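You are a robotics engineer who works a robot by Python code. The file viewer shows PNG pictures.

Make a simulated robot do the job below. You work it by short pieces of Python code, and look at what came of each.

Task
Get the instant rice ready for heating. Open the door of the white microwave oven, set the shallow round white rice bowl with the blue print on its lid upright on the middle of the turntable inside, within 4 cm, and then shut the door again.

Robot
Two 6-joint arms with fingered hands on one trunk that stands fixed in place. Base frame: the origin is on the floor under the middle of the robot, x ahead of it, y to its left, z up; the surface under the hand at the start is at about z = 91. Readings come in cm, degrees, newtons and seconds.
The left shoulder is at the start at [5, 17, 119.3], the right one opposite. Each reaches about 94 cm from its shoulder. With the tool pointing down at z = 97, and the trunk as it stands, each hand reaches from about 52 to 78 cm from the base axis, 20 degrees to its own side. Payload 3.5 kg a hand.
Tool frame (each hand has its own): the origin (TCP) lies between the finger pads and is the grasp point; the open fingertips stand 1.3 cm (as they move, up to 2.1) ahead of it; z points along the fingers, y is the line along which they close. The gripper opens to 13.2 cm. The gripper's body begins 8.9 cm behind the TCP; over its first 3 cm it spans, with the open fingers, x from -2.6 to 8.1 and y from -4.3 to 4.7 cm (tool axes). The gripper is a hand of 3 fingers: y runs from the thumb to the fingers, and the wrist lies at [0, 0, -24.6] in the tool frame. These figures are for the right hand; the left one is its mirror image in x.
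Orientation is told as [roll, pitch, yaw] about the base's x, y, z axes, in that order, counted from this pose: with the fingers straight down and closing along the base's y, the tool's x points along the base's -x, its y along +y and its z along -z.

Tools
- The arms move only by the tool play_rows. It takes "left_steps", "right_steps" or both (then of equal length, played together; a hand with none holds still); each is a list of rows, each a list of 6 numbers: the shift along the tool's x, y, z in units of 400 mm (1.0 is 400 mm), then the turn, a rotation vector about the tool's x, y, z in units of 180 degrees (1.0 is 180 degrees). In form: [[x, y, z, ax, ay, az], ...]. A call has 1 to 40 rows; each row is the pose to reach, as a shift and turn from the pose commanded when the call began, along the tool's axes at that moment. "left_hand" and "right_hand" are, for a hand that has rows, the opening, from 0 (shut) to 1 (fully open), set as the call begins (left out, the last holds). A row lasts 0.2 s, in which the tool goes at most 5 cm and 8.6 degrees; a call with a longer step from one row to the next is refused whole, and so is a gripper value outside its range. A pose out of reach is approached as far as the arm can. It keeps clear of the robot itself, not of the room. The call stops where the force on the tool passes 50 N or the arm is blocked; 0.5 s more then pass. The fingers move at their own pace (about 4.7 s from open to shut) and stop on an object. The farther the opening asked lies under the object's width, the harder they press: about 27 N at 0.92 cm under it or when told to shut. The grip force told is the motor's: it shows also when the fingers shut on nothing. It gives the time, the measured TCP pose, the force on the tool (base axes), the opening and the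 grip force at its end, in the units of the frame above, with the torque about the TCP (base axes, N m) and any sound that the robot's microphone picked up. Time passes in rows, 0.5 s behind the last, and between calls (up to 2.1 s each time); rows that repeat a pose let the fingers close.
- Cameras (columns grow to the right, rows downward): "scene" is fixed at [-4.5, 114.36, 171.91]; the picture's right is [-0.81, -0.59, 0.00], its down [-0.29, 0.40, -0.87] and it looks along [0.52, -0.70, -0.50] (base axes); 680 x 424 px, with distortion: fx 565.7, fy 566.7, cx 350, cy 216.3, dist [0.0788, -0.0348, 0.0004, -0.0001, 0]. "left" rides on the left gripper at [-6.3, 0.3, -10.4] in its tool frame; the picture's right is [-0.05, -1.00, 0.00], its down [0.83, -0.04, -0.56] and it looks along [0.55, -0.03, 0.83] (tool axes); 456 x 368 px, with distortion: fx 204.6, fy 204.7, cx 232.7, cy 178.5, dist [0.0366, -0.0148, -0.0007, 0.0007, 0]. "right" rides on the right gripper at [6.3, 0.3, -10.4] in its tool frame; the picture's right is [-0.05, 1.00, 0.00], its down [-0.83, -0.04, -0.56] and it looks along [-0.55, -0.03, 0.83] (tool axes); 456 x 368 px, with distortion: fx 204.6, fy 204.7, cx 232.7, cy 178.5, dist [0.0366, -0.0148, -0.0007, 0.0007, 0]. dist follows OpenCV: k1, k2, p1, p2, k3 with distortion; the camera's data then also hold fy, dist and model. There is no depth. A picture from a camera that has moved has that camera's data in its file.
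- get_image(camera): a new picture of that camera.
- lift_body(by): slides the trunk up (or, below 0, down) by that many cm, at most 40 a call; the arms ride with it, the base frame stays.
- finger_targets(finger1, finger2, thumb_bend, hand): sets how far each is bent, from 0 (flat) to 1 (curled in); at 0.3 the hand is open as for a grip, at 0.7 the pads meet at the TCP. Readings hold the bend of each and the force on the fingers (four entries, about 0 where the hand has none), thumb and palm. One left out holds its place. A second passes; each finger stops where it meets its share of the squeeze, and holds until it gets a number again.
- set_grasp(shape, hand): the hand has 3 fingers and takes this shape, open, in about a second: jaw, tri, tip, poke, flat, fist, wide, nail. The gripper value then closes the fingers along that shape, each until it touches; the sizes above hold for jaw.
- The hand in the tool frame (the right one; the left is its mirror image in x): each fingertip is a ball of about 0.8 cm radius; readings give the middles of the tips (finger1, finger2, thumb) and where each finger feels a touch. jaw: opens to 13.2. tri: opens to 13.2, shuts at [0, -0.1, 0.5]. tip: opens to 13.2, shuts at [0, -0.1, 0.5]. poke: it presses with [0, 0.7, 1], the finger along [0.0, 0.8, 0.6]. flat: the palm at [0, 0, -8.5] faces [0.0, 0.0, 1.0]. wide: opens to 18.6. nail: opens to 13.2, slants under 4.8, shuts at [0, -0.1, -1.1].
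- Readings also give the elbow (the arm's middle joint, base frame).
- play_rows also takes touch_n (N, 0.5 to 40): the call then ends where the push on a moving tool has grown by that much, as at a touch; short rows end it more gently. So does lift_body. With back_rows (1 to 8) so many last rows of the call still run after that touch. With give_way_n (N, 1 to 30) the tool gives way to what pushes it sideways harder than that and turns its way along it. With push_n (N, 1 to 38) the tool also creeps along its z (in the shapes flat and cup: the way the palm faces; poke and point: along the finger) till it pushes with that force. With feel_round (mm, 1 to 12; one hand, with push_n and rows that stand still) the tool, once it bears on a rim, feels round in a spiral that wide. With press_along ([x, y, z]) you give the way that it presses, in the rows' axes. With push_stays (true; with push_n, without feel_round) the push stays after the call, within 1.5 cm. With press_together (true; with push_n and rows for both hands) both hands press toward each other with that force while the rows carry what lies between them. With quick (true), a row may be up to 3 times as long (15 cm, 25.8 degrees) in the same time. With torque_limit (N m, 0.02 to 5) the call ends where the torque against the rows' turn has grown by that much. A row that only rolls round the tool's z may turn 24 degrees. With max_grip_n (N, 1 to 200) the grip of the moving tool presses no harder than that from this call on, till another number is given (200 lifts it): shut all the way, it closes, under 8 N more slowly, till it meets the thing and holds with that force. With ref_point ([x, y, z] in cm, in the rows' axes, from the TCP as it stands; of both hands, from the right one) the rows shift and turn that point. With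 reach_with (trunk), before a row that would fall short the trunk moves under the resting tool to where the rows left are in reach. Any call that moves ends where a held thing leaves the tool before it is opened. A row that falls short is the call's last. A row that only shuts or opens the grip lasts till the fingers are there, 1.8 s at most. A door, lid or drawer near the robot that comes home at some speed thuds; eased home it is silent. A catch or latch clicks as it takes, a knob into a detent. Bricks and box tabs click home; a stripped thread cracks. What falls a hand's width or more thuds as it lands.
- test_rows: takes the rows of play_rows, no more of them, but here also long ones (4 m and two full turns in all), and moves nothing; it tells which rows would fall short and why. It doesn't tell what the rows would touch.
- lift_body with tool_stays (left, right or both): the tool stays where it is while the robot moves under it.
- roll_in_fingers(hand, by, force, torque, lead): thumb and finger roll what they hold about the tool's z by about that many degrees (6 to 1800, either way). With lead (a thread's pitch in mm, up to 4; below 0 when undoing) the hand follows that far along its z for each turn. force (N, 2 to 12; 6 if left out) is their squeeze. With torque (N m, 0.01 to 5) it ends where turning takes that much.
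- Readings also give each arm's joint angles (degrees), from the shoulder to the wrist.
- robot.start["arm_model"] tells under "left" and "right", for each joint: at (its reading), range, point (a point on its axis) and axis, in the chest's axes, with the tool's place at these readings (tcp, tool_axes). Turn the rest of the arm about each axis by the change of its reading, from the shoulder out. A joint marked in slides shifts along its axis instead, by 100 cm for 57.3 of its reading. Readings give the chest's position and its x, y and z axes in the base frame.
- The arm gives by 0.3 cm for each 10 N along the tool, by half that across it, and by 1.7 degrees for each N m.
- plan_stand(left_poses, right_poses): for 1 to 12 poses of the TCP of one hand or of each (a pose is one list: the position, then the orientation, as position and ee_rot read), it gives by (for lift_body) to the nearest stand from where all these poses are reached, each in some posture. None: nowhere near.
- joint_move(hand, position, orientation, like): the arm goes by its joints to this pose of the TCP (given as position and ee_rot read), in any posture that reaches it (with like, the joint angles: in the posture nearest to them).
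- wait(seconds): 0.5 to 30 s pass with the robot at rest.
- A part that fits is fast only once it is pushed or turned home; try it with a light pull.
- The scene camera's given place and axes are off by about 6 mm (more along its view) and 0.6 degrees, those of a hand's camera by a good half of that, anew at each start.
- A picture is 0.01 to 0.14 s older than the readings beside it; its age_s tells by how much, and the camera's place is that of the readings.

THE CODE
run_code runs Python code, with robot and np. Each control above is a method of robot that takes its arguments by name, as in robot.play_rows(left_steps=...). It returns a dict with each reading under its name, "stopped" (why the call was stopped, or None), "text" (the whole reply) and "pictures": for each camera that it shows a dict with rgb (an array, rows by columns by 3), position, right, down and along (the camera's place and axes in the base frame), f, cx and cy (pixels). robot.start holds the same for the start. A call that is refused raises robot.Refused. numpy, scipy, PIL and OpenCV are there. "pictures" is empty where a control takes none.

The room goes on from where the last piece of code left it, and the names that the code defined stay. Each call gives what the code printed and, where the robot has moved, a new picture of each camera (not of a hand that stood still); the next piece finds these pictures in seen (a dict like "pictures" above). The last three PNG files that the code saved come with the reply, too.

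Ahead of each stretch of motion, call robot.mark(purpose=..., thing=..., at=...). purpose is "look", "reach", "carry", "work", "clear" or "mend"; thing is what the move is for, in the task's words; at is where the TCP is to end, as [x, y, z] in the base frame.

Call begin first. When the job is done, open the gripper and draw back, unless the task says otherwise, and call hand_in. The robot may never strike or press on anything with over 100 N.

Request:
begin()

```text
The code runs in /workdir/runs/start0.
clock: 0.0
left_position: [39.93, 54.84, 114.73]
left_ee_rot: [-0.1, 0.0, 0.0]
left_ft_force: [0.3, -0.5, 0.3]
left_ft_torque: [0.06, 0.02, 0.0]
left_gripper_width: 13.19
left_grip_force: 0.1
left_shape: jaw
left_bend: [0.3, 0.3, 0.3]
left_finger forces: [0.1, 0.0, 0.1, 0.0, 0.1, 0.0]
left_fingertips: [[-1.22, 7.33, 0.52], [1.2, 7.41, 0.56], [-0.05, -7.48, 0.4]]
left_joint angles: [47.2, 111.4, 0.0, 7.6, 0.0, -111.4, 42.8]
left_elbow: [33.69, 47.75, 135.42]
right_position: [59.85, 4.41, 120.79]
right_ee_rot: [-0.1, -0.1, 0.0]
right_ft_force: [0.3, 0.3, 0.1]
right_ft_torque: [-0.03, 0.01, 0.02]
right_gripper_width: 13.18
right_grip_force: 0.0
right_shape: jaw
right_bend: [0.3, 0.3, 0.3]
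right_finger forces: [0.0, 0.0, 0.1, 0.0, 0.0, 0.0]
right_fingertips: [[1.17, 7.44, 0.49], [-1.14, 7.42, 0.56], [0.01, -7.49, 0.44]]
right_joint angles: [-21.3, 114.0, 0.0, 12.8, -0.1, -113.9, -68.8]
right_elbow: [51.14, 1.15, 141.34]
trunk travel left (down, up): [-67.8, 3.2]
chest position: [-0.0, 0.09, 119.26]
chest axes: [[1.0, 0.0, 0.0], [0.0, 1.0, -0.0007], [0.0, 0.0007, 1.0]]
at 0 s; pictures: scene, right, left
```

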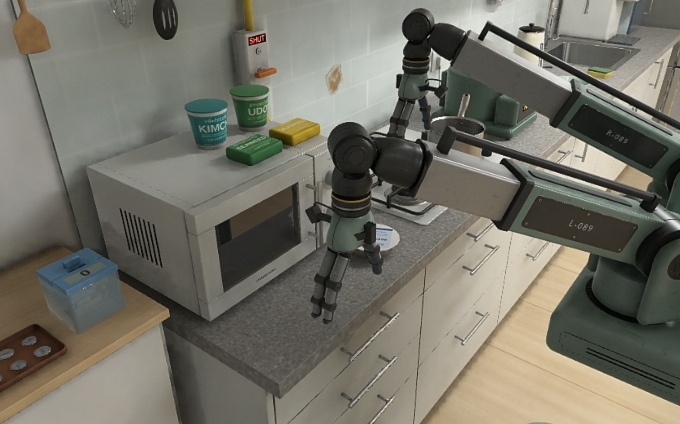

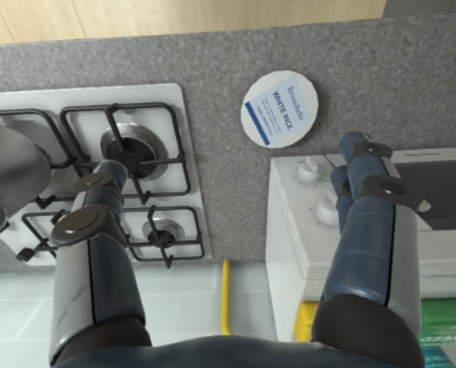

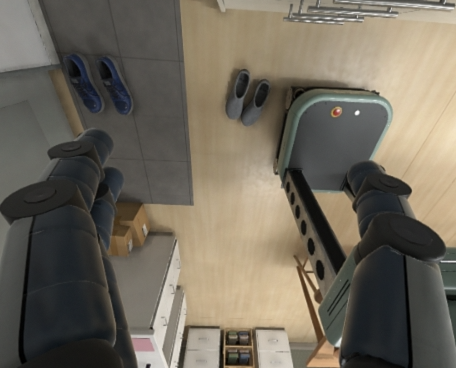

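```python
import cv2, json
from PIL import Image
S=robot.start
print(S.keys())
for k,p in S['pictures'].items():
    print(k,{a:b for a,b in p.items() if a!='rgb'})
print(S['arm_model'])
def save(p,name,scale=2,box=None):
    im=Image.fromarray(np.asarray(p['rgb'] if isinstance(p,dict) else p).astype(np.uint8))
    if box: im=im.crop(box)
    im=im.resize((int(im.width*scale),int(im.height*scale)),Image.BICUBIC)
    im.save(name)
P0=S['pictures']
save(P0['scene'],'a.png',4,(150,80,470,340))
save(P0['right'],'b.png',3)
```

```text
dict_keys(['stopped', 'text', 'clock', 'left_position', 'left_ee_rot', 'left_ft_force', 'left_ft_torque', 'left_gripper_width', 'left_grip_force', 'left_shape', 'left_bend', 'left_finger forces', 'left_fingertips', 'left_joint angles', 'left_elbow', 'right_position', 'right_ee_rot', 'right_ft_force', 'right_ft_torque', 'right_gripper_width', 'right_grip_force', 'right_shape', 'right_bend', 'right_finger forces', 'right_fingertips', 'right_joint angles', 'right_elbow', 'trunk travel left (down, up)', 'chest position', 'chest axes', 'pictures', 'arm_model'])
scene {'position': array([ -4.5 , 114.36, 171.91]), 'right': array([-0.8051, -0.5931,  0.    ]), 'down': array([-0.2939,  0.3989, -0.8686]), 'along': array([ 0.5152, -0.6993, -0.4955]), 'f': 565.7, 'cx': 350.0, 'cy': 216.3, 'fy': 566.7, 'dist': array([ 0.0788, -0.0348,  0.0004, -0.0001,  0.    ]), 'model': 'radial', 'age_s': 0.07}
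right {'position': array([ 53.54,   4.72, 131.25]), 'right': array([ 5.020e-02,  9.987e-01, -4.000e-04]), 'down': array([ 0.829 , -0.0415,  0.5577]), 'along': array([ 0.557 , -0.0282, -0.83  ]), 'f': 204.6, 'cx': 232.7, 'cy': 178.5, 'fy': 204.7, 'dist': array([ 0.0366, -0.0148, -0.0007,  0.0007,  0.    ]), 'model': 'radial', 'age_s': 0.048}
left {'position': array([ 46.32,  55.21, 125.  ]), 'right': array([ 5.190e-02, -9.986e-01, -7.000e-04]), 'down': array([-0.8309, -0.0435,  0.5548]), 'along': array([-0.5541, -0.0283, -0.832 ]), 'f': 204.6, 'cx': 232.7, 'cy': 178.5, 'fy': 204.7, 'dist': array([ 0.0366, -0.0148, -0.0007,  0.0007,  0.    ]), 'model': 'radial', 'age_s': 0.029}
{'left': {'at': [47.23, 111.41, 0.01, 7.6, -0.01, -111.41, 42.77], 'range': [[-107.0, 107.0], [38.0, 138.0], [0.0, 0.0], [0.0, 16.0], [-164.0, 164.0], [-115.0, 115.0], [-172.0, 172.0]], 'point': [[5.0, 16.93, -12.92], [5.0, 16.92, 0.08], [23.96, 37.41, 11.05], [33.62, 47.84, 16.63], [33.62, 47.84, 16.63], [39.94, 54.67, 20.29], [39.94, 54.68, 13.79]], 'axis': [[0.0, -0.0007, 1.0], [0.734, -0.6791, -0.0004], [0.0, 0.0, 0.0], [0.6322, 0.6831, 0.3656], [-0.6322, -0.6831, -0.3656], [0.7341, -0.6791, -0.0005], [0.0, -0.0008, 1.0]], 'slides': [False, False, False, True, False, False, False], 'tcp': [39.94, 54.69, -4.35], 'tool_axes': [[-1.0, 0.0, 0.0], [0.0, 1.0, 0.0008], [0.0, 0.0008, -1.0]]}, 'right': {'at': [-21.27, 114.03, 0.0, 12.84, -0.08, -113.93, -68.81], 'range': [[-107.0, 107.0], [38.0, 138.0], [0.0, 0.0], [0.0, 16.0], [-164.0, 164.0], [-115.0, 115.0], [-172.0, 172.0]], 'point': [[5.0, -17.07, -12.94], [5.0, -17.08, 0.06], [30.53, -7.15, 12.28], [51.31, 0.93, 22.23], [51.31, 0.93, 22.23], [59.82, 4.24, 26.31], [59.83, 4.24, 19.81]], 'axis': [[0.0, 0.0007, -1.0], [0.3627, -0.9319, -0.0006], [0.0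, 0.0, 0.0], [0.8511, 0.331, 0.4075], [0.8511, 0.331, 0.4075], [0.3622, -0.9321, 0.0006], [0.0021, 0.0002, -1.0]], 'slides': [False, False, False, True, False, False, False], 'tcp': [59.87, 4.24, 1.67], 'tool_axes': [[-1.0, -0.0009, -0.0021], [-0.0009, 1.0, 0.0002], [0.0021, 0.0002, -1.0]]}}
at 0 s; pictures: a.png, b.png
```

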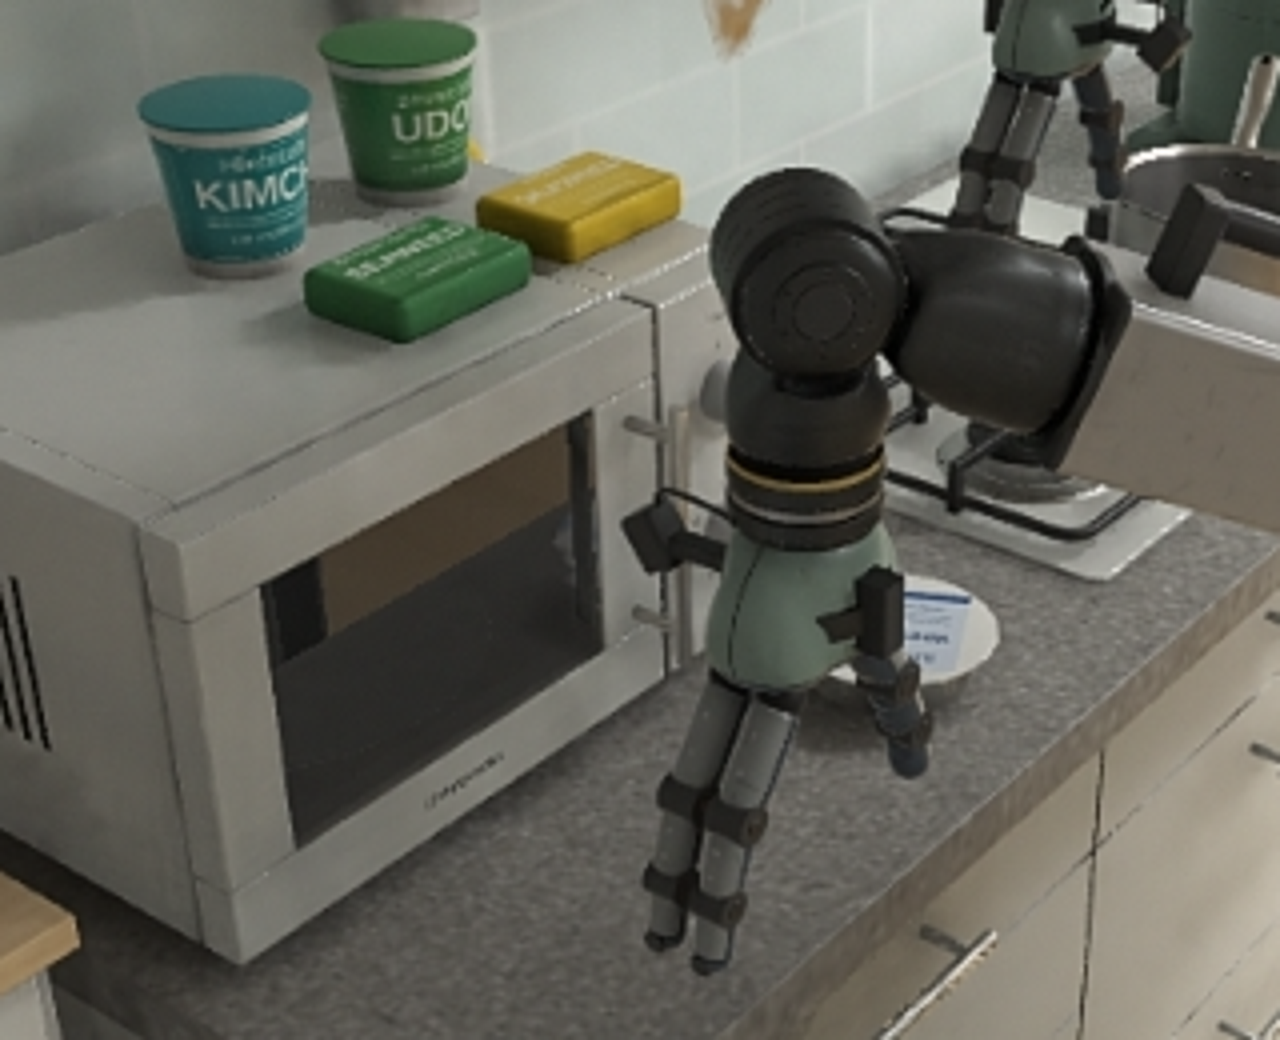

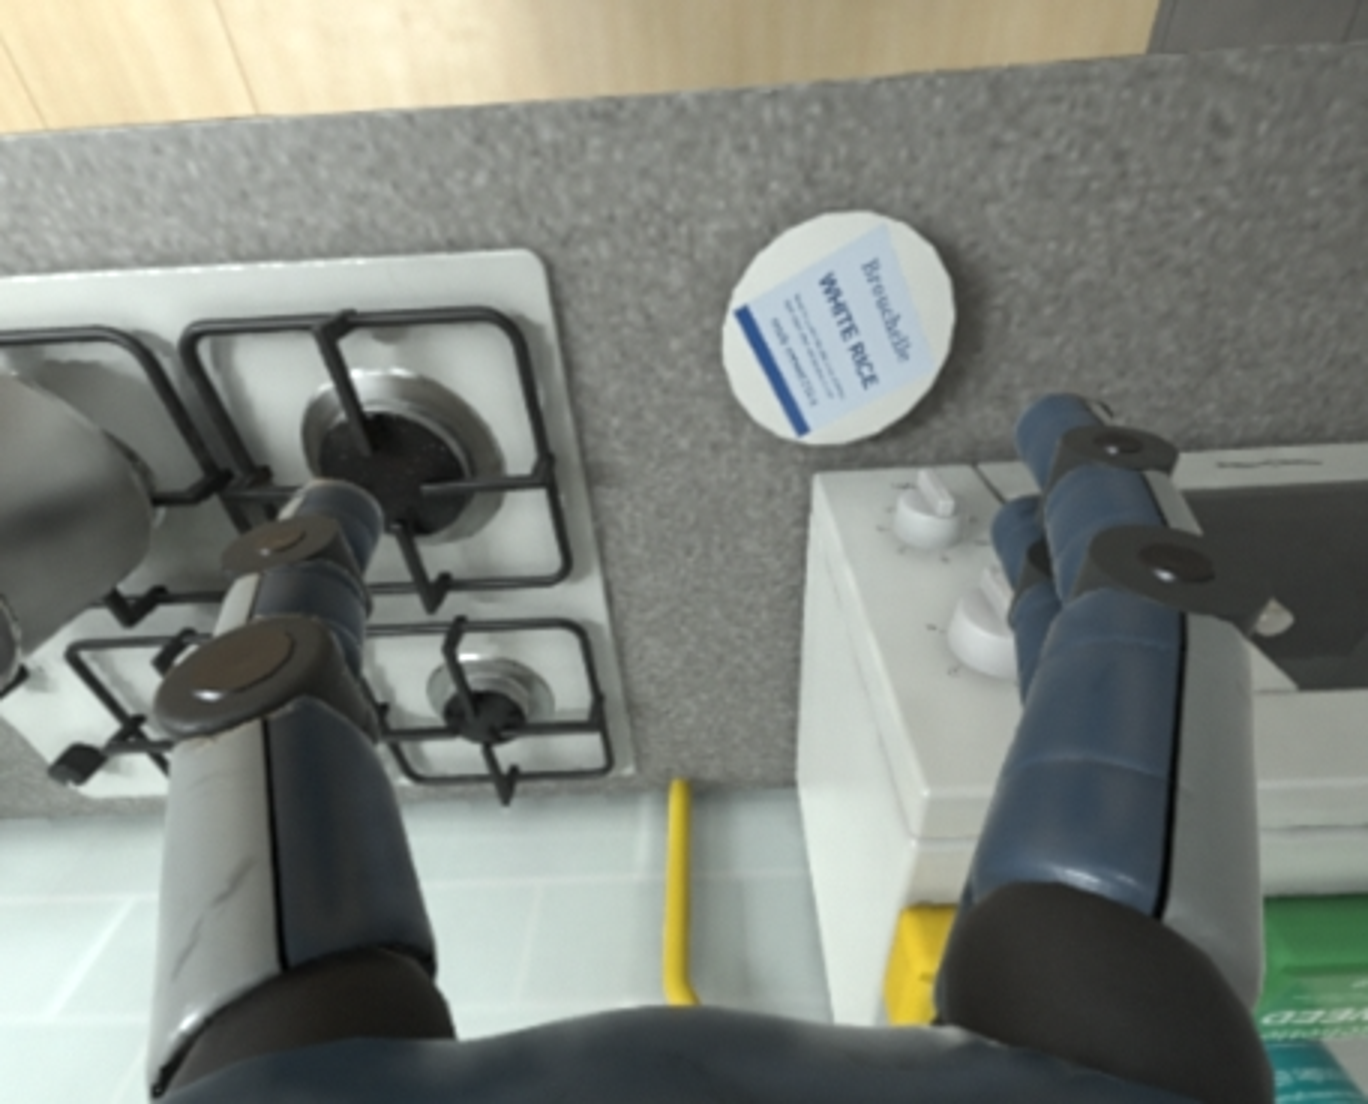

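```python
np.set_printoptions(precision=2,suppress=True,linewidth=150)
def ray(p,u,v):
    K=np.array([[p['f'],0,p['cx']],[0,p.get('fy',p['f']),p['cy']],[0,0,1.]])
    x,y=cv2.undistortPoints(np.array([[[u,v]]],float),K,np.array(p['dist'],float))[0,0]
    d=x*np.array(p['right'])+y*np.array(p['down'])+np.array(p['along'])
    return np.array(p['position'],float),d/np.linalg.norm(d)
def onplane(p,u,v,val,ax=2):
    o,d=ray(p,u,v); return o+d*(val-o[ax])/d[ax]
def proj(p,X):
    X=np.atleast_2d(np.array(X,float))-p['position']
    c=np.stack([X@p['right'],X@p['down'],X@p['along']],1)
    K=np.array([[p['f'],0,p['cx']],[0,p.get('fy',p['f']),p['cy']],[0,0,1.]])
    return cv2.projectPoints(c,np.zeros(3),np.zeros(3),K,np.array(p['dist'],float))[0][:,0]
def tri(*obs):
    A=np.zeros((3,3));b=np.zeros(3);R=[]
    for p,u,v in obs:
        o,d=ray(p,u,v);M=np.eye(3)-np.outer(d,d);A+=M;b+=M@o;R.append((o,M))
    X=np.linalg.solve(A,b)
    return X,[round(float(np.linalg.norm(M@(X-o))),2) for o,M in R]
sc=P0['scene'];rc=P0['right']
def s4(u,v): return (sc,150+(u+.5)/4-.5,80+(v+.5)/4-.5)
def r3(u,v): return (rc,(u+.5)/3-.5,(v+.5)/3-.5)
print('blue bar ends',tri(s4(972,597),r3(734,310)))
print('hob corner',tri(s4(1105,580),r3(537,252)))
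print('mw front bottom right',onplane(*r3(815,474),92),onplane(*r3(815,474),91))
print('mw front bottom 2',onplane(*r3(1360,445),92),onplane(*r3(975,465),92))
print('mw front bottom left scene',onplane(*s4(243,965),92),onplane(*s4(667,680),92))
print('counter edge',onplane(*r3(10,135),91),onplane(*r3(1300,45),91),onplane(sc,279,389,91),onplane(sc,440,245,91))
for z in (94,95,96):
    pts=np.array([onplane(*r3(u,v),z) for u,v in [(722,345),(957,310),(860,210),(820,445),(775,235),(910,410),(755,420),(925,240)]])
    A=np.c_[2*pts[:,:2],np.ones(len(pts))];s=np.linalg.lstsq(A,(pts[:,:2]**2).sum(1),rcond=None)[0]
    print(z,s[:2],np.sqrt(s[2]+s[0]**2+s[1]**2))
# average several frames to reduce grain
def avg(cam,n=8):
    ps=[robot.get_image(camera=cam)['pictures'][cam] for _ in range(n)]
    p=dict(ps[-1]);p['rgb']=np.mean([q['rgb'].astype(float) for q in ps],0).round().astype(np.uint8);return p
sc=avg('scene')
save(sc,'a.png',8,(270,130,420,280))
save(sc,'b.png',2)
```

```text
blue bar ends (array([61.9 ,  6.06, 96.06]), [0.35, 0.35])
hob corner (array([58.62, -5.1 , 93.15]), [0.73, 0.73])
mw front bottom right [74.89 11.99 92.  ] [75.43 12.17 91.  ]
mw front bottom 2 [74.64 48.96 92.  ] [74.77 23.23 92.  ]
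mw front bottom left scene [75.9  55.65 92.  ] [75.29 20.69 92.  ]
counter edge [ 52.56 -32.67  91.  ] [52.2  35.19 91.  ] [51.71 60.46 91.  ] [51.38 -1.64 91.  ]
94 [64.8  12.37] 6.871031362132162
95 [64.5  12.17] 6.686574144356795
96 [64.2  11.96] 6.502116926581325
at 0 s; pictures: a.png, b.png
```

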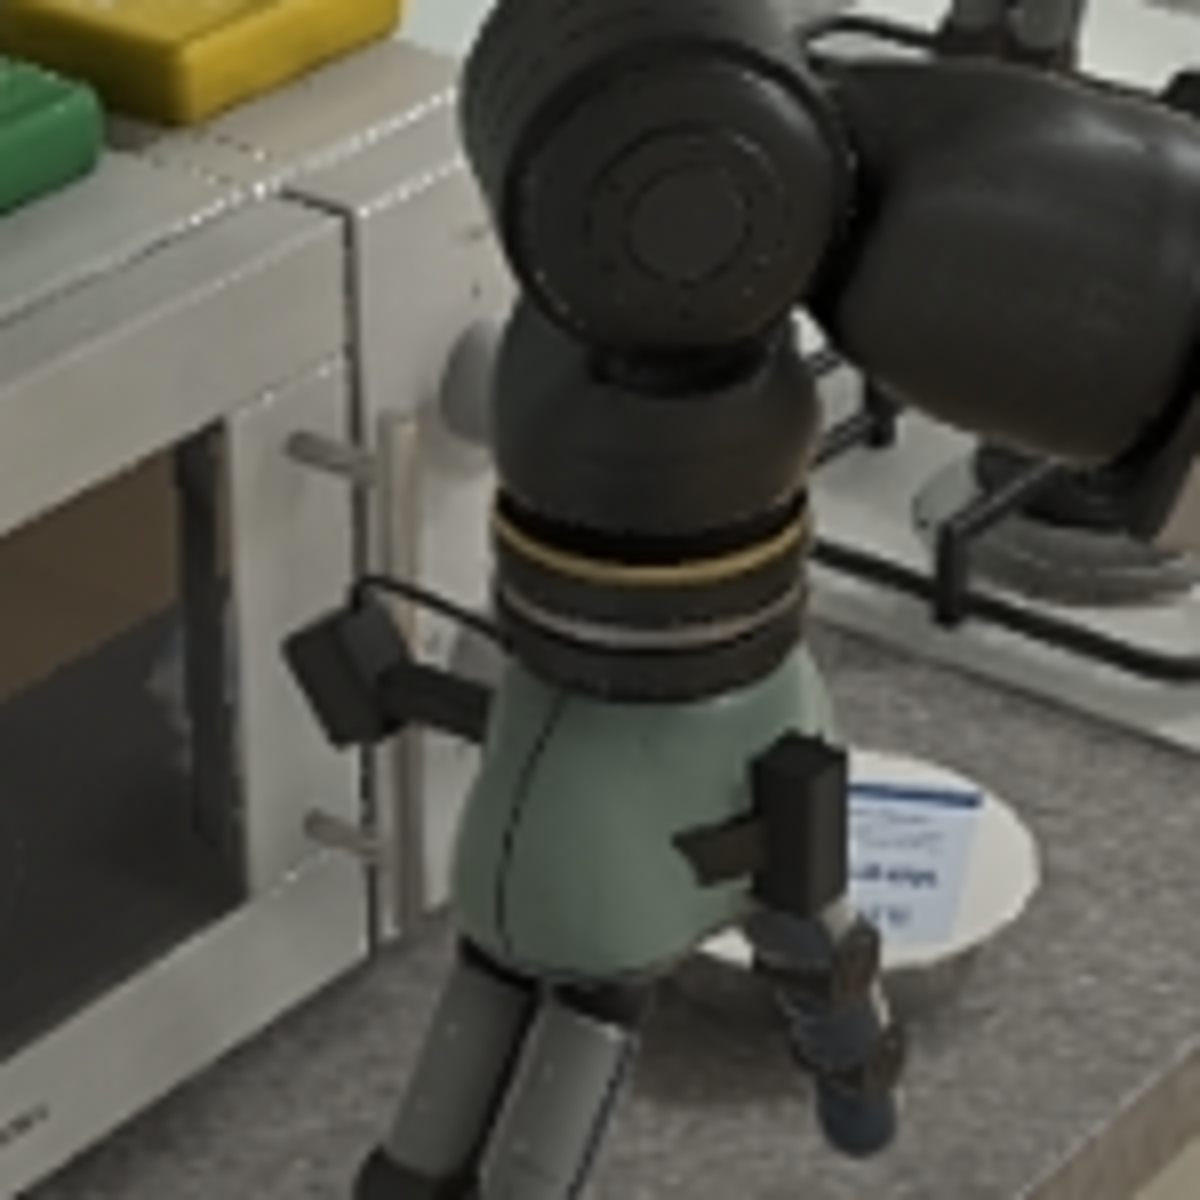

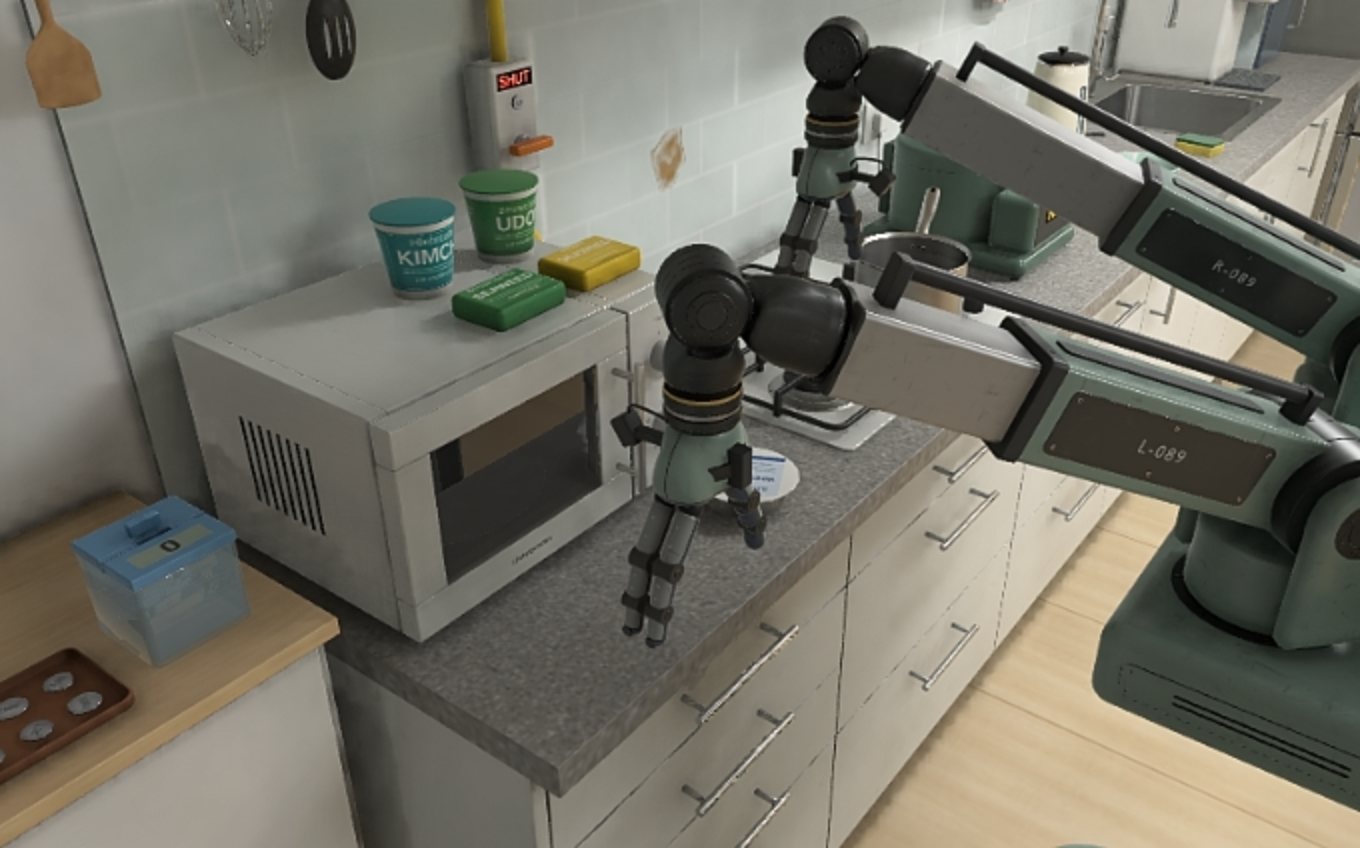

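```python
def s8(u,v): return (sc,270+(u+.5)/8-.5,130+(v+.5)/8-.5)
def s2(u,v): return (sc,(u+.5)/2-.5,(v+.5)/2-.5)
from scipy.spatial.transform import Rotation as Rot, Slerp
R0=np.diag([-1.,1,-1])
def Rm(e): return Rot.from_euler('xyz',e,degrees=True).as_matrix()@R0
def eul(R): return Rot.from_matrix(R@R0.T).as_euler('xyz',degrees=True)
for h in ('left','right'):
    R=Rm(S[h+'_ee_rot']);p=np.array(S[h+'_position'])
    pts=np.array(list(S[h+'_fingertips'])+[[0,0,-24.6]])@R.T+p
    print(h,(proj(sc,pts)-[150,80]+.5)*4-.5)
print('box',[onplane(*s8(u,v),54.84,1)-S['left_position'] for u,v in [(800,752),(845,765),(843,900),(800,915),(700,860)]])
print('cam',[onplane(*s8(u,v),55.1,1)-S['left_position'] for u,v in [(283,645),(365,595),(335,745),(345,670)]])
for xf in (74,75,76):
    print(xf)
    for n,o in dict(topL=s4(178,545),botL=s4(243,965),topR=s8(350,215),botR=s8(372,958),post1=s8(298,447),post2=s8(315,826),winTL=s4(260,587),winBL=s4(296,848),winTR=s4(594,407),winBR=s4(604,652),
                   r_bot=r3(815,474),r_top=r3(928,795),r_gap=r3(975,465),r_winTR=r3(1245,690),r_winB=r3(1300,483),r_logo1=r3(1216,465),r_logo2=r3(1322,461),logo1=s4(503,758),logo2=s4(425,805)).items():
        print('  ',n,onplane(*o,xf,0))
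print(tri(s4(503,758),r3(1216,465)),tri(s4(425,805),r3(1322,461)))
print('handle top',tri(s8(398,418),r3(1272,617)))
rc=avg('right')
save(rc,'a.png',6,(256,110,456,310))
```

```text
left [[652.98 954.53]
 [700.19 980.84]
 [892.   782.26]
 [787.6  307.98]]
right [[ 974.85  291.1 ]
 [ 941.26  282.63]
 [1089.19  208.  ]
 [1050.02 -190.31]]
box [array([-4.16,  0.  , 14.99]), array([-5.15,  0.  , 15.06]), array([-5.19, -0.  , 12.16]), array([-4.23,  0.  , 11.47]), array([-1.91,  0.  , 11.83])]
cam [array([ 8.16,  0.26, 13.29]), array([ 5.97,  0.26, 15.12]), array([ 6.89,  0.26, 11.42]), array([ 6.56,  0.26, 13.25])]
74
   topL [ 74.    57.07 119.13]
   botL [74.   57.04 93.89]
   topR [ 74.    22.14 118.93]
   botR [74.   22.33 93.45]
   post1 [ 74.    24.85 112.54]
   post2 [74.   24.8  99.56]
   winTL [ 74.    52.73 114.77]
   winBL [74.   52.69 98.79]
   winTR [ 74.    27.78 114.75]
   winBR [74.   27.99 98.35]
   r_bot [74.   11.68 93.63]
   r_top [ 74.    11.9  117.98]
   r_gap [74.   22.56 93.42]
   r_winTR [ 74.    25.87 113.61]
   r_winB [74.   40.32 97.69]
   r_logo1 [74.   37.22 94.98]
   r_logo2 [74.   43.67 95.1 ]
   logo1 [74.   37.14 95.73]
   logo2 [74.   43.48 96.11]
75
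   topL [ 75.    56.34 118.46]
   botL [75.   56.31 92.9 ]
   topR [ 75.    20.96 118.25]
   botR [75.   21.16 92.45]
   post1 [ 75.    23.71 111.78]
   post2 [75.   23.66 98.64]
   winTL [ 75.    51.95 114.04]
   winBL [75.   51.9  97.86]
   winTR [ 75.    26.68 114.02]
   winBR [75.   26.89 97.41]
   r_bot [75.   12.03 91.79]
   r_top [ 75.    12.25 117.33]
   r_gap [75.   23.43 91.57]
   r_winTR [ 75.    26.9  112.74]
   r_winB [75.   42.06 96.04]
   r_logo1 [75.   38.81 93.21]
   r_logo2 [75.   45.57 93.34]
   logo1 [75.   36.16 94.76]
   logo2 [75.   42.57 95.15]
76
   topL [ 76.    55.61 117.79]
   botL [76.   55.58 91.9 ]
   topR [ 76.    19.79 117.58]
   botR [76.   19.99 91.45]
   post1 [ 76.    22.57 111.02]
   post2 [76.   22.52 97.72]
   winTL [ 76.    51.16 113.31]
   winBL [76.   51.12 96.93]
   winTR [ 76.    25.58 113.3 ]
   winBR [76.   25.79 96.47]
   r_bot [76.   12.37 89.96]
   r_top [ 76.    12.6  116.68]
   r_gap [76.   24.31 89.72]
   r_winTR [ 76.    27.93 111.88]
   r_winB [76.  43.8 94.4]
   r_logo1 [76.   40.4  91.43]
   r_logo2 [76.   47.47 91.57]
   logo1 [76.   35.18 93.79]
   logo2 [76.   41.67 94.18]
(array([73.98, 36.96, 95.45]), [0.22, 0.22]) (array([73.98, 43.24, 95.73]), [0.3, 0.3])
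handle top (array([ 69.96,  24.75, 114.27]), [0.39, 0.39])
at 0 s; pictures: a.png
```

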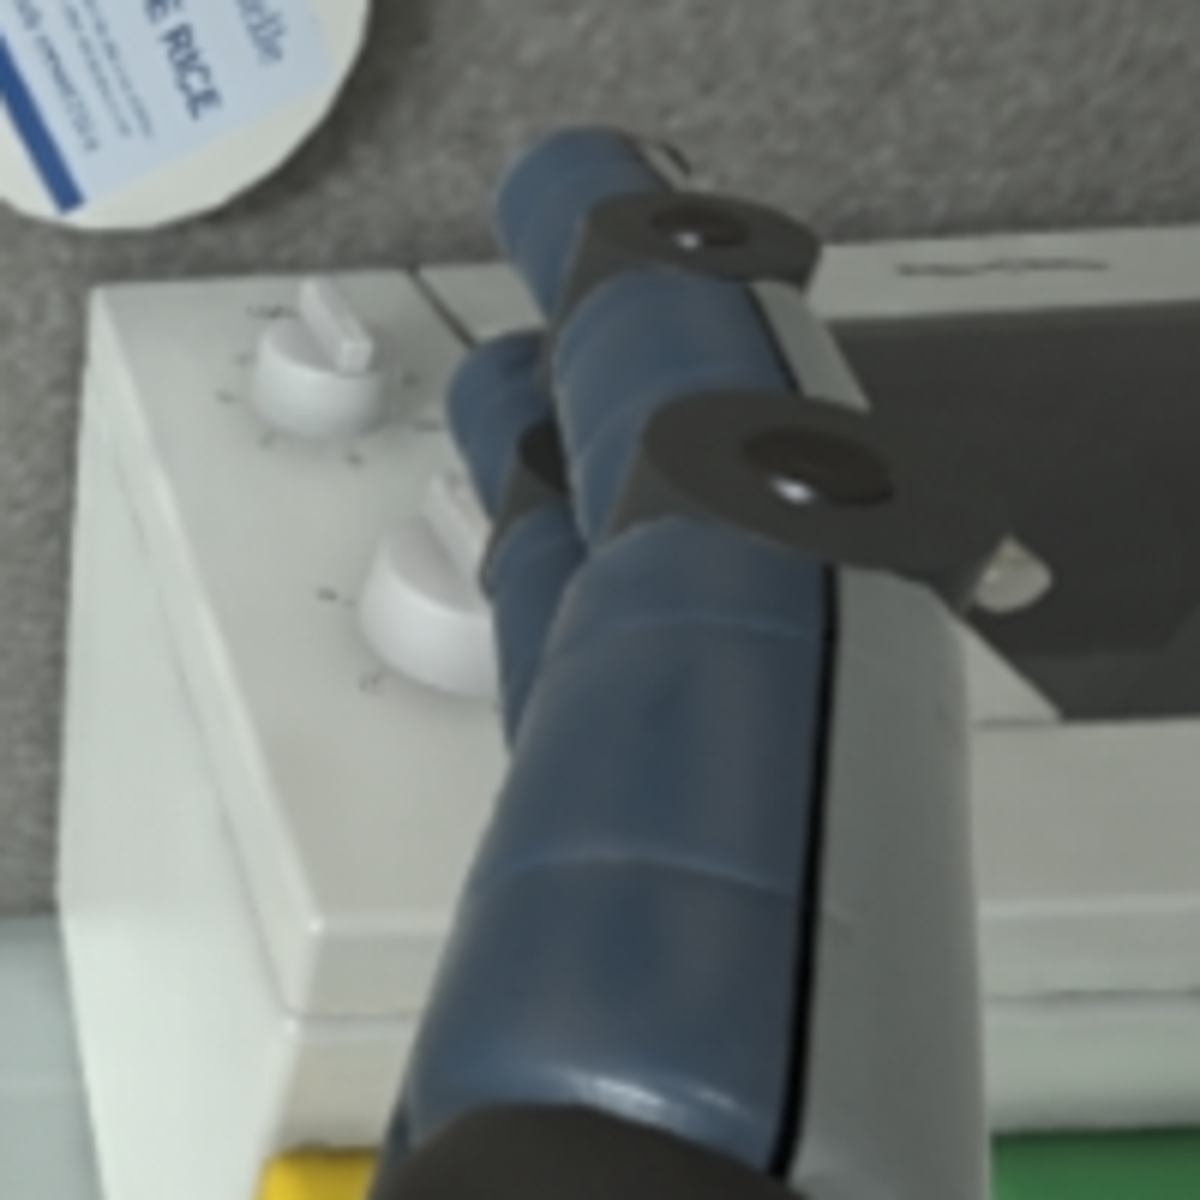

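```python
from scipy.optimize import least_squares
sc_raw=dict(sc)
def tips(r,h):
    return np.array(r[h+'_fingertips'])@Rm(r[h+'_ee_rot']).T+np.array(r[h+'_position'])
TL=tips(S,'left');TR=tips(S,'right')
known=[(TL[0],s4(662,933)[1:]),(TL[1],s4(709,958)[1:]),(TL[2],s4(908,760)[1:]),(TR[2],s4(1108,186)[1:])]
pairs=[(s4(972,597)[1:],r3(734,310)),(s4(503,758)[1:],r3(1216,465)),(s4(425,805)[1:],r3(1322,461)),(s8(398,418)[1:],r3(1272,620)),(s8(372,958)[1:],r3(975,465))]
def corr(p,x):
    q=dict(p);R=Rot.from_rotvec(np.radians(x[:3])).as_matrix()
    for k in('right','down','along'):q[k]=R@np.array(p[k])
    q['position']=np.array(p['position'])+x[3:6];return q
def res(x):
    q=corr(sc_raw,x);r=[]
    for X,uv in known:r+=list((proj(q,X)[0]-uv)/0.7)
    for uv,o in pairs:
        o1,d1=ray(q,*uv);o2,d2=ray(*o);n=np.cross(d1,d2);r.append((o1-o2)@n/np.linalg.norm(n)/0.45)
    return np.r_[r,x[:3]/0.5,x[3:]/0.6]
sol=least_squares(res,np.zeros(6));print(sol.x,sol.fun)
SX=sol.x;sc=corr(sc_raw,SX)
for uv,o in pairs: print(tri((sc,*uv),o))
for xf in (74.2,):
    for n,o in dict(topL=s4(178,545),botL=s4(243,965),topR=s8(350,215),botR=s8(372,958),post1=s8(298,447),post2=s8(315,826),winTL=s4(260,587),winBL=s4(296,848),winTR=s4(594,407),winBR=s4(604,652)).items():
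        print('  ',n,onplane(*o,xf,0))
yl=onplane(*s4(178,545),74.2,0)[1]
print('door back top',onplane(*s4(140,522),yl,1),'back top',onplane(*s2(174,334),yl,1))
print('counter corner',onplane(*s2(557,772),91),onplane(*s2(890,470),91))
print('bowl rim',[onplane(*s8(u,v),95.3) for u,v in[(1040,865),(900,968),(860,750),(700,945)]])
```

```text
[ 0.32  0.29  0.54  0.06 -0.37 -0.47] [ 0.53 -0.46  0.59  0.12 -1.12  0.34 -0.08  0.05 -0.38  0.21  0.43  0.3  -0.43  0.65  0.59  1.08  0.1  -0.62 -0.79]
(array([62.6 ,  6.24, 94.28]), [0.08, 0.08])
(array([74.43, 37.86, 94.31]), [0.05, 0.05])
(array([74.34, 44.18, 94.7 ]), [0.1, 0.1])
(array([ 70.59,  25.65, 113.29]), [0.07, 0.07])
(array([74.61, 23.14, 92.09]), [0.1, 0.1])
   topL [ 74.2   57.82 118.01]
   botL [74.2  57.85 92.68]
   topR [ 74.2   23.32 117.84]
   botR [74.2  23.51 92.37]
   post1 [ 74.2   25.99 111.45]
   post2 [74.2  25.94 98.48]
   winTL [ 74.2   53.53 113.65]
   winBL [74.2  53.52 97.62]
   winTR [ 74.2   28.88 113.66]
   winBR [74.2  29.09 97.25]
door back top [ 76.83  57.82 118.35] back top [109.09  57.82 118.14]
counter corner [51.77 61.28 91.  ] [52.58 -4.22 91.  ]
bowl rim [array([57.9 , 10.16, 95.3 ]), array([58.14, 17.65, 95.3 ]), array([66.42,  7.77, 95.3 ]), array([63.74, 20.28, 95.3 ])]
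at 0 s; pictures: none, as the robot has not moved
```

```python
from scipy.interpolate import CubicSpline, PchipInterpolator
AM=S['arm_model']['left'];CH=np.array(S['chest position'])
def fk(q):
    R=np.eye(3);t=np.zeros(3)
    for i in range(7):
        a=np.array(AM['axis'][i]);d=q[i]-AM['at'][i]
        if not a.any():continue
        a=a/np.linalg.norm(a)
        if AM['slides'][i]: t=t+R@a*d*100/57.3
        else:
            r=Rot.from_rotvec(a*np.radians(d)).as_matrix();p=np.array(AM['point'][i]);t=t+R@(p-r@p);R=R@r
    return R@np.array(AM['tcp'])+t+CH, R@np.array(AM['tool_axes']).T
def ik(p,R,q0):
    def f(x):
        P,Q=fk(np.insert(x,2,0));return np.r_[P-p,20*Rot.from_matrix(Q@R.T).as_rotvec()]
    return np.insert(least_squares(f,np.delete(q0,2)).x,2,0)
def Ro(tilt,yaw,roll=0):   # tilt below horizontal, heading, roll about fingers
    return Rm([0,tilt-90,yaw])@Rot.from_euler('z',roll,degrees=True).as_matrix()
def pose(w): return np.array(w[:3],float),Ro(*w[3:])
def spline(W,v=3.0,w=6.0,ease=True,kind=PchipInterpolator):
    W=np.array([list(x)+[0]*(6-len(x)) for x in W],float)
    def cost(a,b): return max(np.linalg.norm(a[:3]-b[:3])/v,np.degrees(Rot.from_matrix(Ro(*a[3:]).T@Ro(*b[3:])).magnitude())/w,1e-4)
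    s=np.r_[0,np.cumsum([cost(a,b) for a,b in zip(W,W[1:])])]
    f=kind(s,W);u=np.linspace(0,s[-1],200);D=f(u)
    c=np.r_[0,np.cumsum([cost(a,b) for a,b in zip(D,D[1:])])]
    n=int(np.ceil(c[-1]))+(2 if ease else 0)
    sp=np.ones(n)
    if ease and n>=4: sp[[0,-1]]=.35;sp[[1,-2]]=.7
    return [f(np.interp(x,c,u)) for x in np.cumsum(sp)/sp.sum()*c[-1]]
last=S;CMD=(np.array(S['left_position']),Rm(S['left_ee_rot']))
def rows(path):
    p0,Q0=CMD;out=[]
    for w in path:
        p,Q=pose(w);out.append([float(x) for x in np.r_[Q0.T@(p-p0)/40,Rot.from_matrix(Q0.T@Q).as_rotvec()/np.pi]])
    return out
def check(path,q=None,every=2):
    q=np.array(last['left_joint angles']) if q is None else q
    for i,w in enumerate(path):
        q2=ik(*pose(w),q);bad=[j for j in range(7) if j!=2 and not AM['range'][j][0]<=q2[j]<=AM['range'][j][1]]
        if i%every==0 or bad or i==len(path)-1: print(i,np.round(w,1),np.round(np.delete(q2,2),1),'dq',round(np.abs(q2-q).max(),1),'BAD' if bad else '')
        q=q2
    return q
def show(r):
    print('stopped',r['stopped'])
    print('\n'.join(l for l in r['text'].split('\n') if not l.startswith(('right_','chest axes'))))
def play(path,**k):
    global last,CMD,CW
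    r=robot.play_rows(left_steps=rows(path),**k);last=r
    if r['stopped'] or 'give_way_n' in k or 'push_n' in k: CMD=(np.array(r['left_position']),Rm(r['left_ee_rot']));CW=tow(*CMD)
    else: CMD=pose(path[-1]);CW=np.array(path[-1])
    show(r);return r
def tow(p,R):
    z=R[:,2];t=np.degrees(np.arcsin(-z[2]));y=np.degrees(np.arctan2(z[1],z[0]))
    return np.r_[p,t,y,np.degrees(Rot.from_matrix(Ro(t,y).T@R).as_rotvec()[2])]
CW=np.r_[S['left_position'],90,0,0]
H=np.array([76,57.]);B0=np.array([70.6,25.7])
def rot2(a): a=np.radians(a);return np.array([[np.cos(a),-np.sin(a)],[np.sin(a),np.cos(a)]])
def doorw(phi,deep=0.7,z=104.7):
    b=H+rot2(-phi)@(B0-H);yaw=float(PchipInterpolator([0,20,40,90],[-8,-28,-38,-40])(phi))
    return np.r_[b+rot2(yaw)@[deep,0],z,22,yaw,0]
p1=spline([CW,[52,39,108,62,-8],[63.5,27,105,42,-8]],v=3.2)
q=check(p1);q=check(spline([p1[-1],doorw(0)]),q);q=check([doorw(a) for a in range(0,90,5)],q)
print(robot.test_rows(left_steps=rows(p1))['text'])
```

```text
0 [ 40.5  54.  114.3  88.5  -0.6   0. ] [  46.7  111.     7.1    1.2 -110.    43.1] dq 1.4 
2 [ 43.3  49.9 112.3  81.2  -3.6   0. ] [  43.8  109.9    5.1    6.7 -103.8   44.5] dq 3.8 
4 [ 46.9  45.2 110.2  72.8  -6.4   0. ] [ 40.  107.7   3.1  12.4 -95.5  46.2] dq 4.3 
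6 [ 50.7  40.5 108.5  64.6  -7.9   0. ] [ 35.3 104.8   1.5  17.1 -85.9  48.4] dq 5.0 
8 [ 54.7  35.9 107.1  56.8  -8.    0. ] [ 29.8 101.3   0.4  20.4 -74.9  51.5] dq 5.7 
10 [ 59.   31.5 105.9  49.3  -8.    0. ] [ 23.7  97.2  -0.1  22.7 -62.9  54.2] dq 6.1 BAD
11 [ 61.1  29.3 105.4  45.7  -8.    0. ] [ 20.6  95.1  -0.   23.5 -56.8  55.3] dq 6.1 BAD
12 [ 62.7  27.8 105.1  43.2  -8.    0. ] [ 18.4  93.6   0.1  24.1 -52.5  56.1] dq 4.3 
13 [ 63.5  27.  105.   42.   -8.    0. ] [ 17.3  92.9   0.2  24.3 -50.4  56.4] dq 2.1 
0 [ 64.2  26.9 105.   40.3  -8.    0. ] [ 17.1  92.1   0.3  25.8 -48.2  55.3] dq 2.2 
2 [ 67.4  26.3 104.8  32.   -8.    0. ] [ 16.3  88.1   0.8  34.7 -37.8  47.9] dq 6.0 
4 [ 70.6  25.7 104.7  23.7  -8.    0. ] [ 15.3  84.    1.8  49.3 -28.6  34.6] dq 6.9 
5 [ 71.3  25.6 104.7  22.   -8.    0. ] [ 15.1  83.2   2.   53.4 -26.9  30.8] dq 4.1 
0 [ 71.3  25.6 104.7  22.   -8.    0. ] [ 15.1  83.2   2.   53.4 -26.9  30.8] dq 0.0 
2 [ 65.9  26.9 104.7  22.  -19.5   0. ] [ 23.9  82.8   0.8  65.7 -44.3  12.8] dq 8.8 
4 [ 60.8  29.1 104.7  22.  -28.    0. ] [ 32.6  82.7   0.4  68.8 -60.1   4.3] dq 7.4 
6 [ 56.3  32.2 104.7  22.  -34.5   0. ] [ 40.9  82.8   0.7  69.1 -73.8  -1.3] dq 6.7 
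8 [ 52.3  36.1 104.7  22.  -38.    0. ] [ 48.5  83.    1.5  68.5 -84.2  -5.2] dq 4.5 
10 [ 49.1  40.6 104.7  22.  -38.7   0. ] [ 55.2  83.3   2.5  67.7 -91.2  -7.7] dq 3.4 
12 [ 46.7  45.6 104.7  22.  -39.3   0. ] [ 60.8  83.7   4.4  66.9 -96.9  -9.7] dq 2.7 
14 [ 45.3  50.9 104.7  22.  -39.7   0. ] [  64.9   84.2    6.8   66.2 -101.3  -11. ] dq 2.0 
16 [ 44.8  56.4 104.7  22.  -39.9   0. ] [  67.6   84.7    9.6   65.7 -104.1  -11.8] dq 1.4 
17 [ 44.9  59.2 104.7  22.  -40.    0. ] [  68.5   84.9   11.1   65.6 -105.1  -12. ] dq 1.5 
left hand would fall short: row 11, 12 (row 11: joint 3 at its end (1 is at the shoulder); short by 2.1 cm and 3.0 degrees; another posture of the arm reaches the last pose; with reach_with the robot looks for a place from which the rows are in reach)
left fingertips at the last pose, as now bent (base frame): [[65.7, 34.1, 105.6], [64.1, 34.3, 103.8], [62.8, 19.5, 104.8]]
at 0 s; pictures: scene
```

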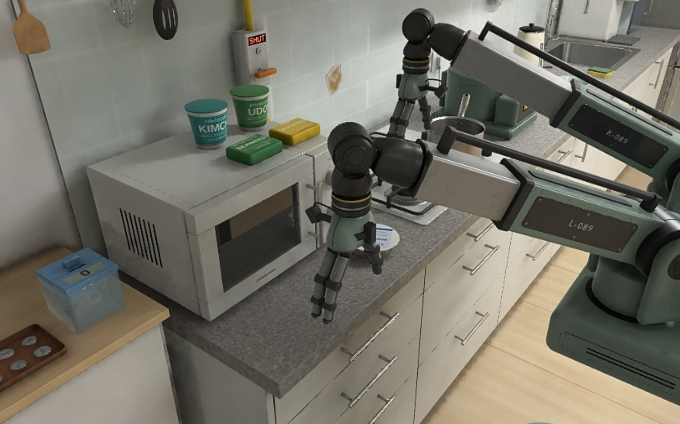

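```python
p1=spline([CW,[53.5,39,108,64,-8],[64.3,26.7,105,43,-8]],v=3.2)
t=robot.test_rows(left_steps=rows(p1))['text'];print(t)
if 'fall short' not in t:
    robot.mark(purpose='reach',thing='door of the microwave oven (its handle)',at=[71.3,25.6,104.7])
    r=play(p1,left_hand=0.38)
    L1=avg('left');save(L1,'a.png',3)
    S1=corr(avg('scene'),SX);save(S1,'b.png',5,(240,100,440,290))
```

```text
every row is in reach
left fingertips at the last pose, as now bent (base frame): [[66.5, 33.8, 105.6], [64.9, 34.0, 103.8], [63.6, 19.2, 104.8]]
stopped None
clock: 4.4
left_position: [64.24, 26.64, 105.14]
left_ee_rot: [0.4, -47.1, -8.1]
left_ft_force: [-0.4, -0.7, 0.0]
left_ft_torque: [0.03, -0.02, -0.01]
left_gripper_width: 4.98
left_grip_force: 0.0
left_shape: jaw
left_bend: [0.55, 0.55, 0.55]
left_finger forces: [0.0, 0.1, 0.0, 0.0, 0.0, 0.1]
left_fingertips: [[-1.27, 3.28, 0.48], [1.21, 3.28, 0.5], [0.02, -3.36, 0.39]]
left_joint angles: [16.0, 93.7, 0.0, 0.6, 21.9, -51.3, 58.9]
left_elbow: [36.91, 26.35, 121.43]
left joints allow a turn about the tool's z of: [230.0, -110.0]
trunk travel left (down, up): [-67.8, 3.2]
chest position: [0.01, 0.06, 119.26]
at 4 s; pictures: scene, left, a.png, b.png
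```

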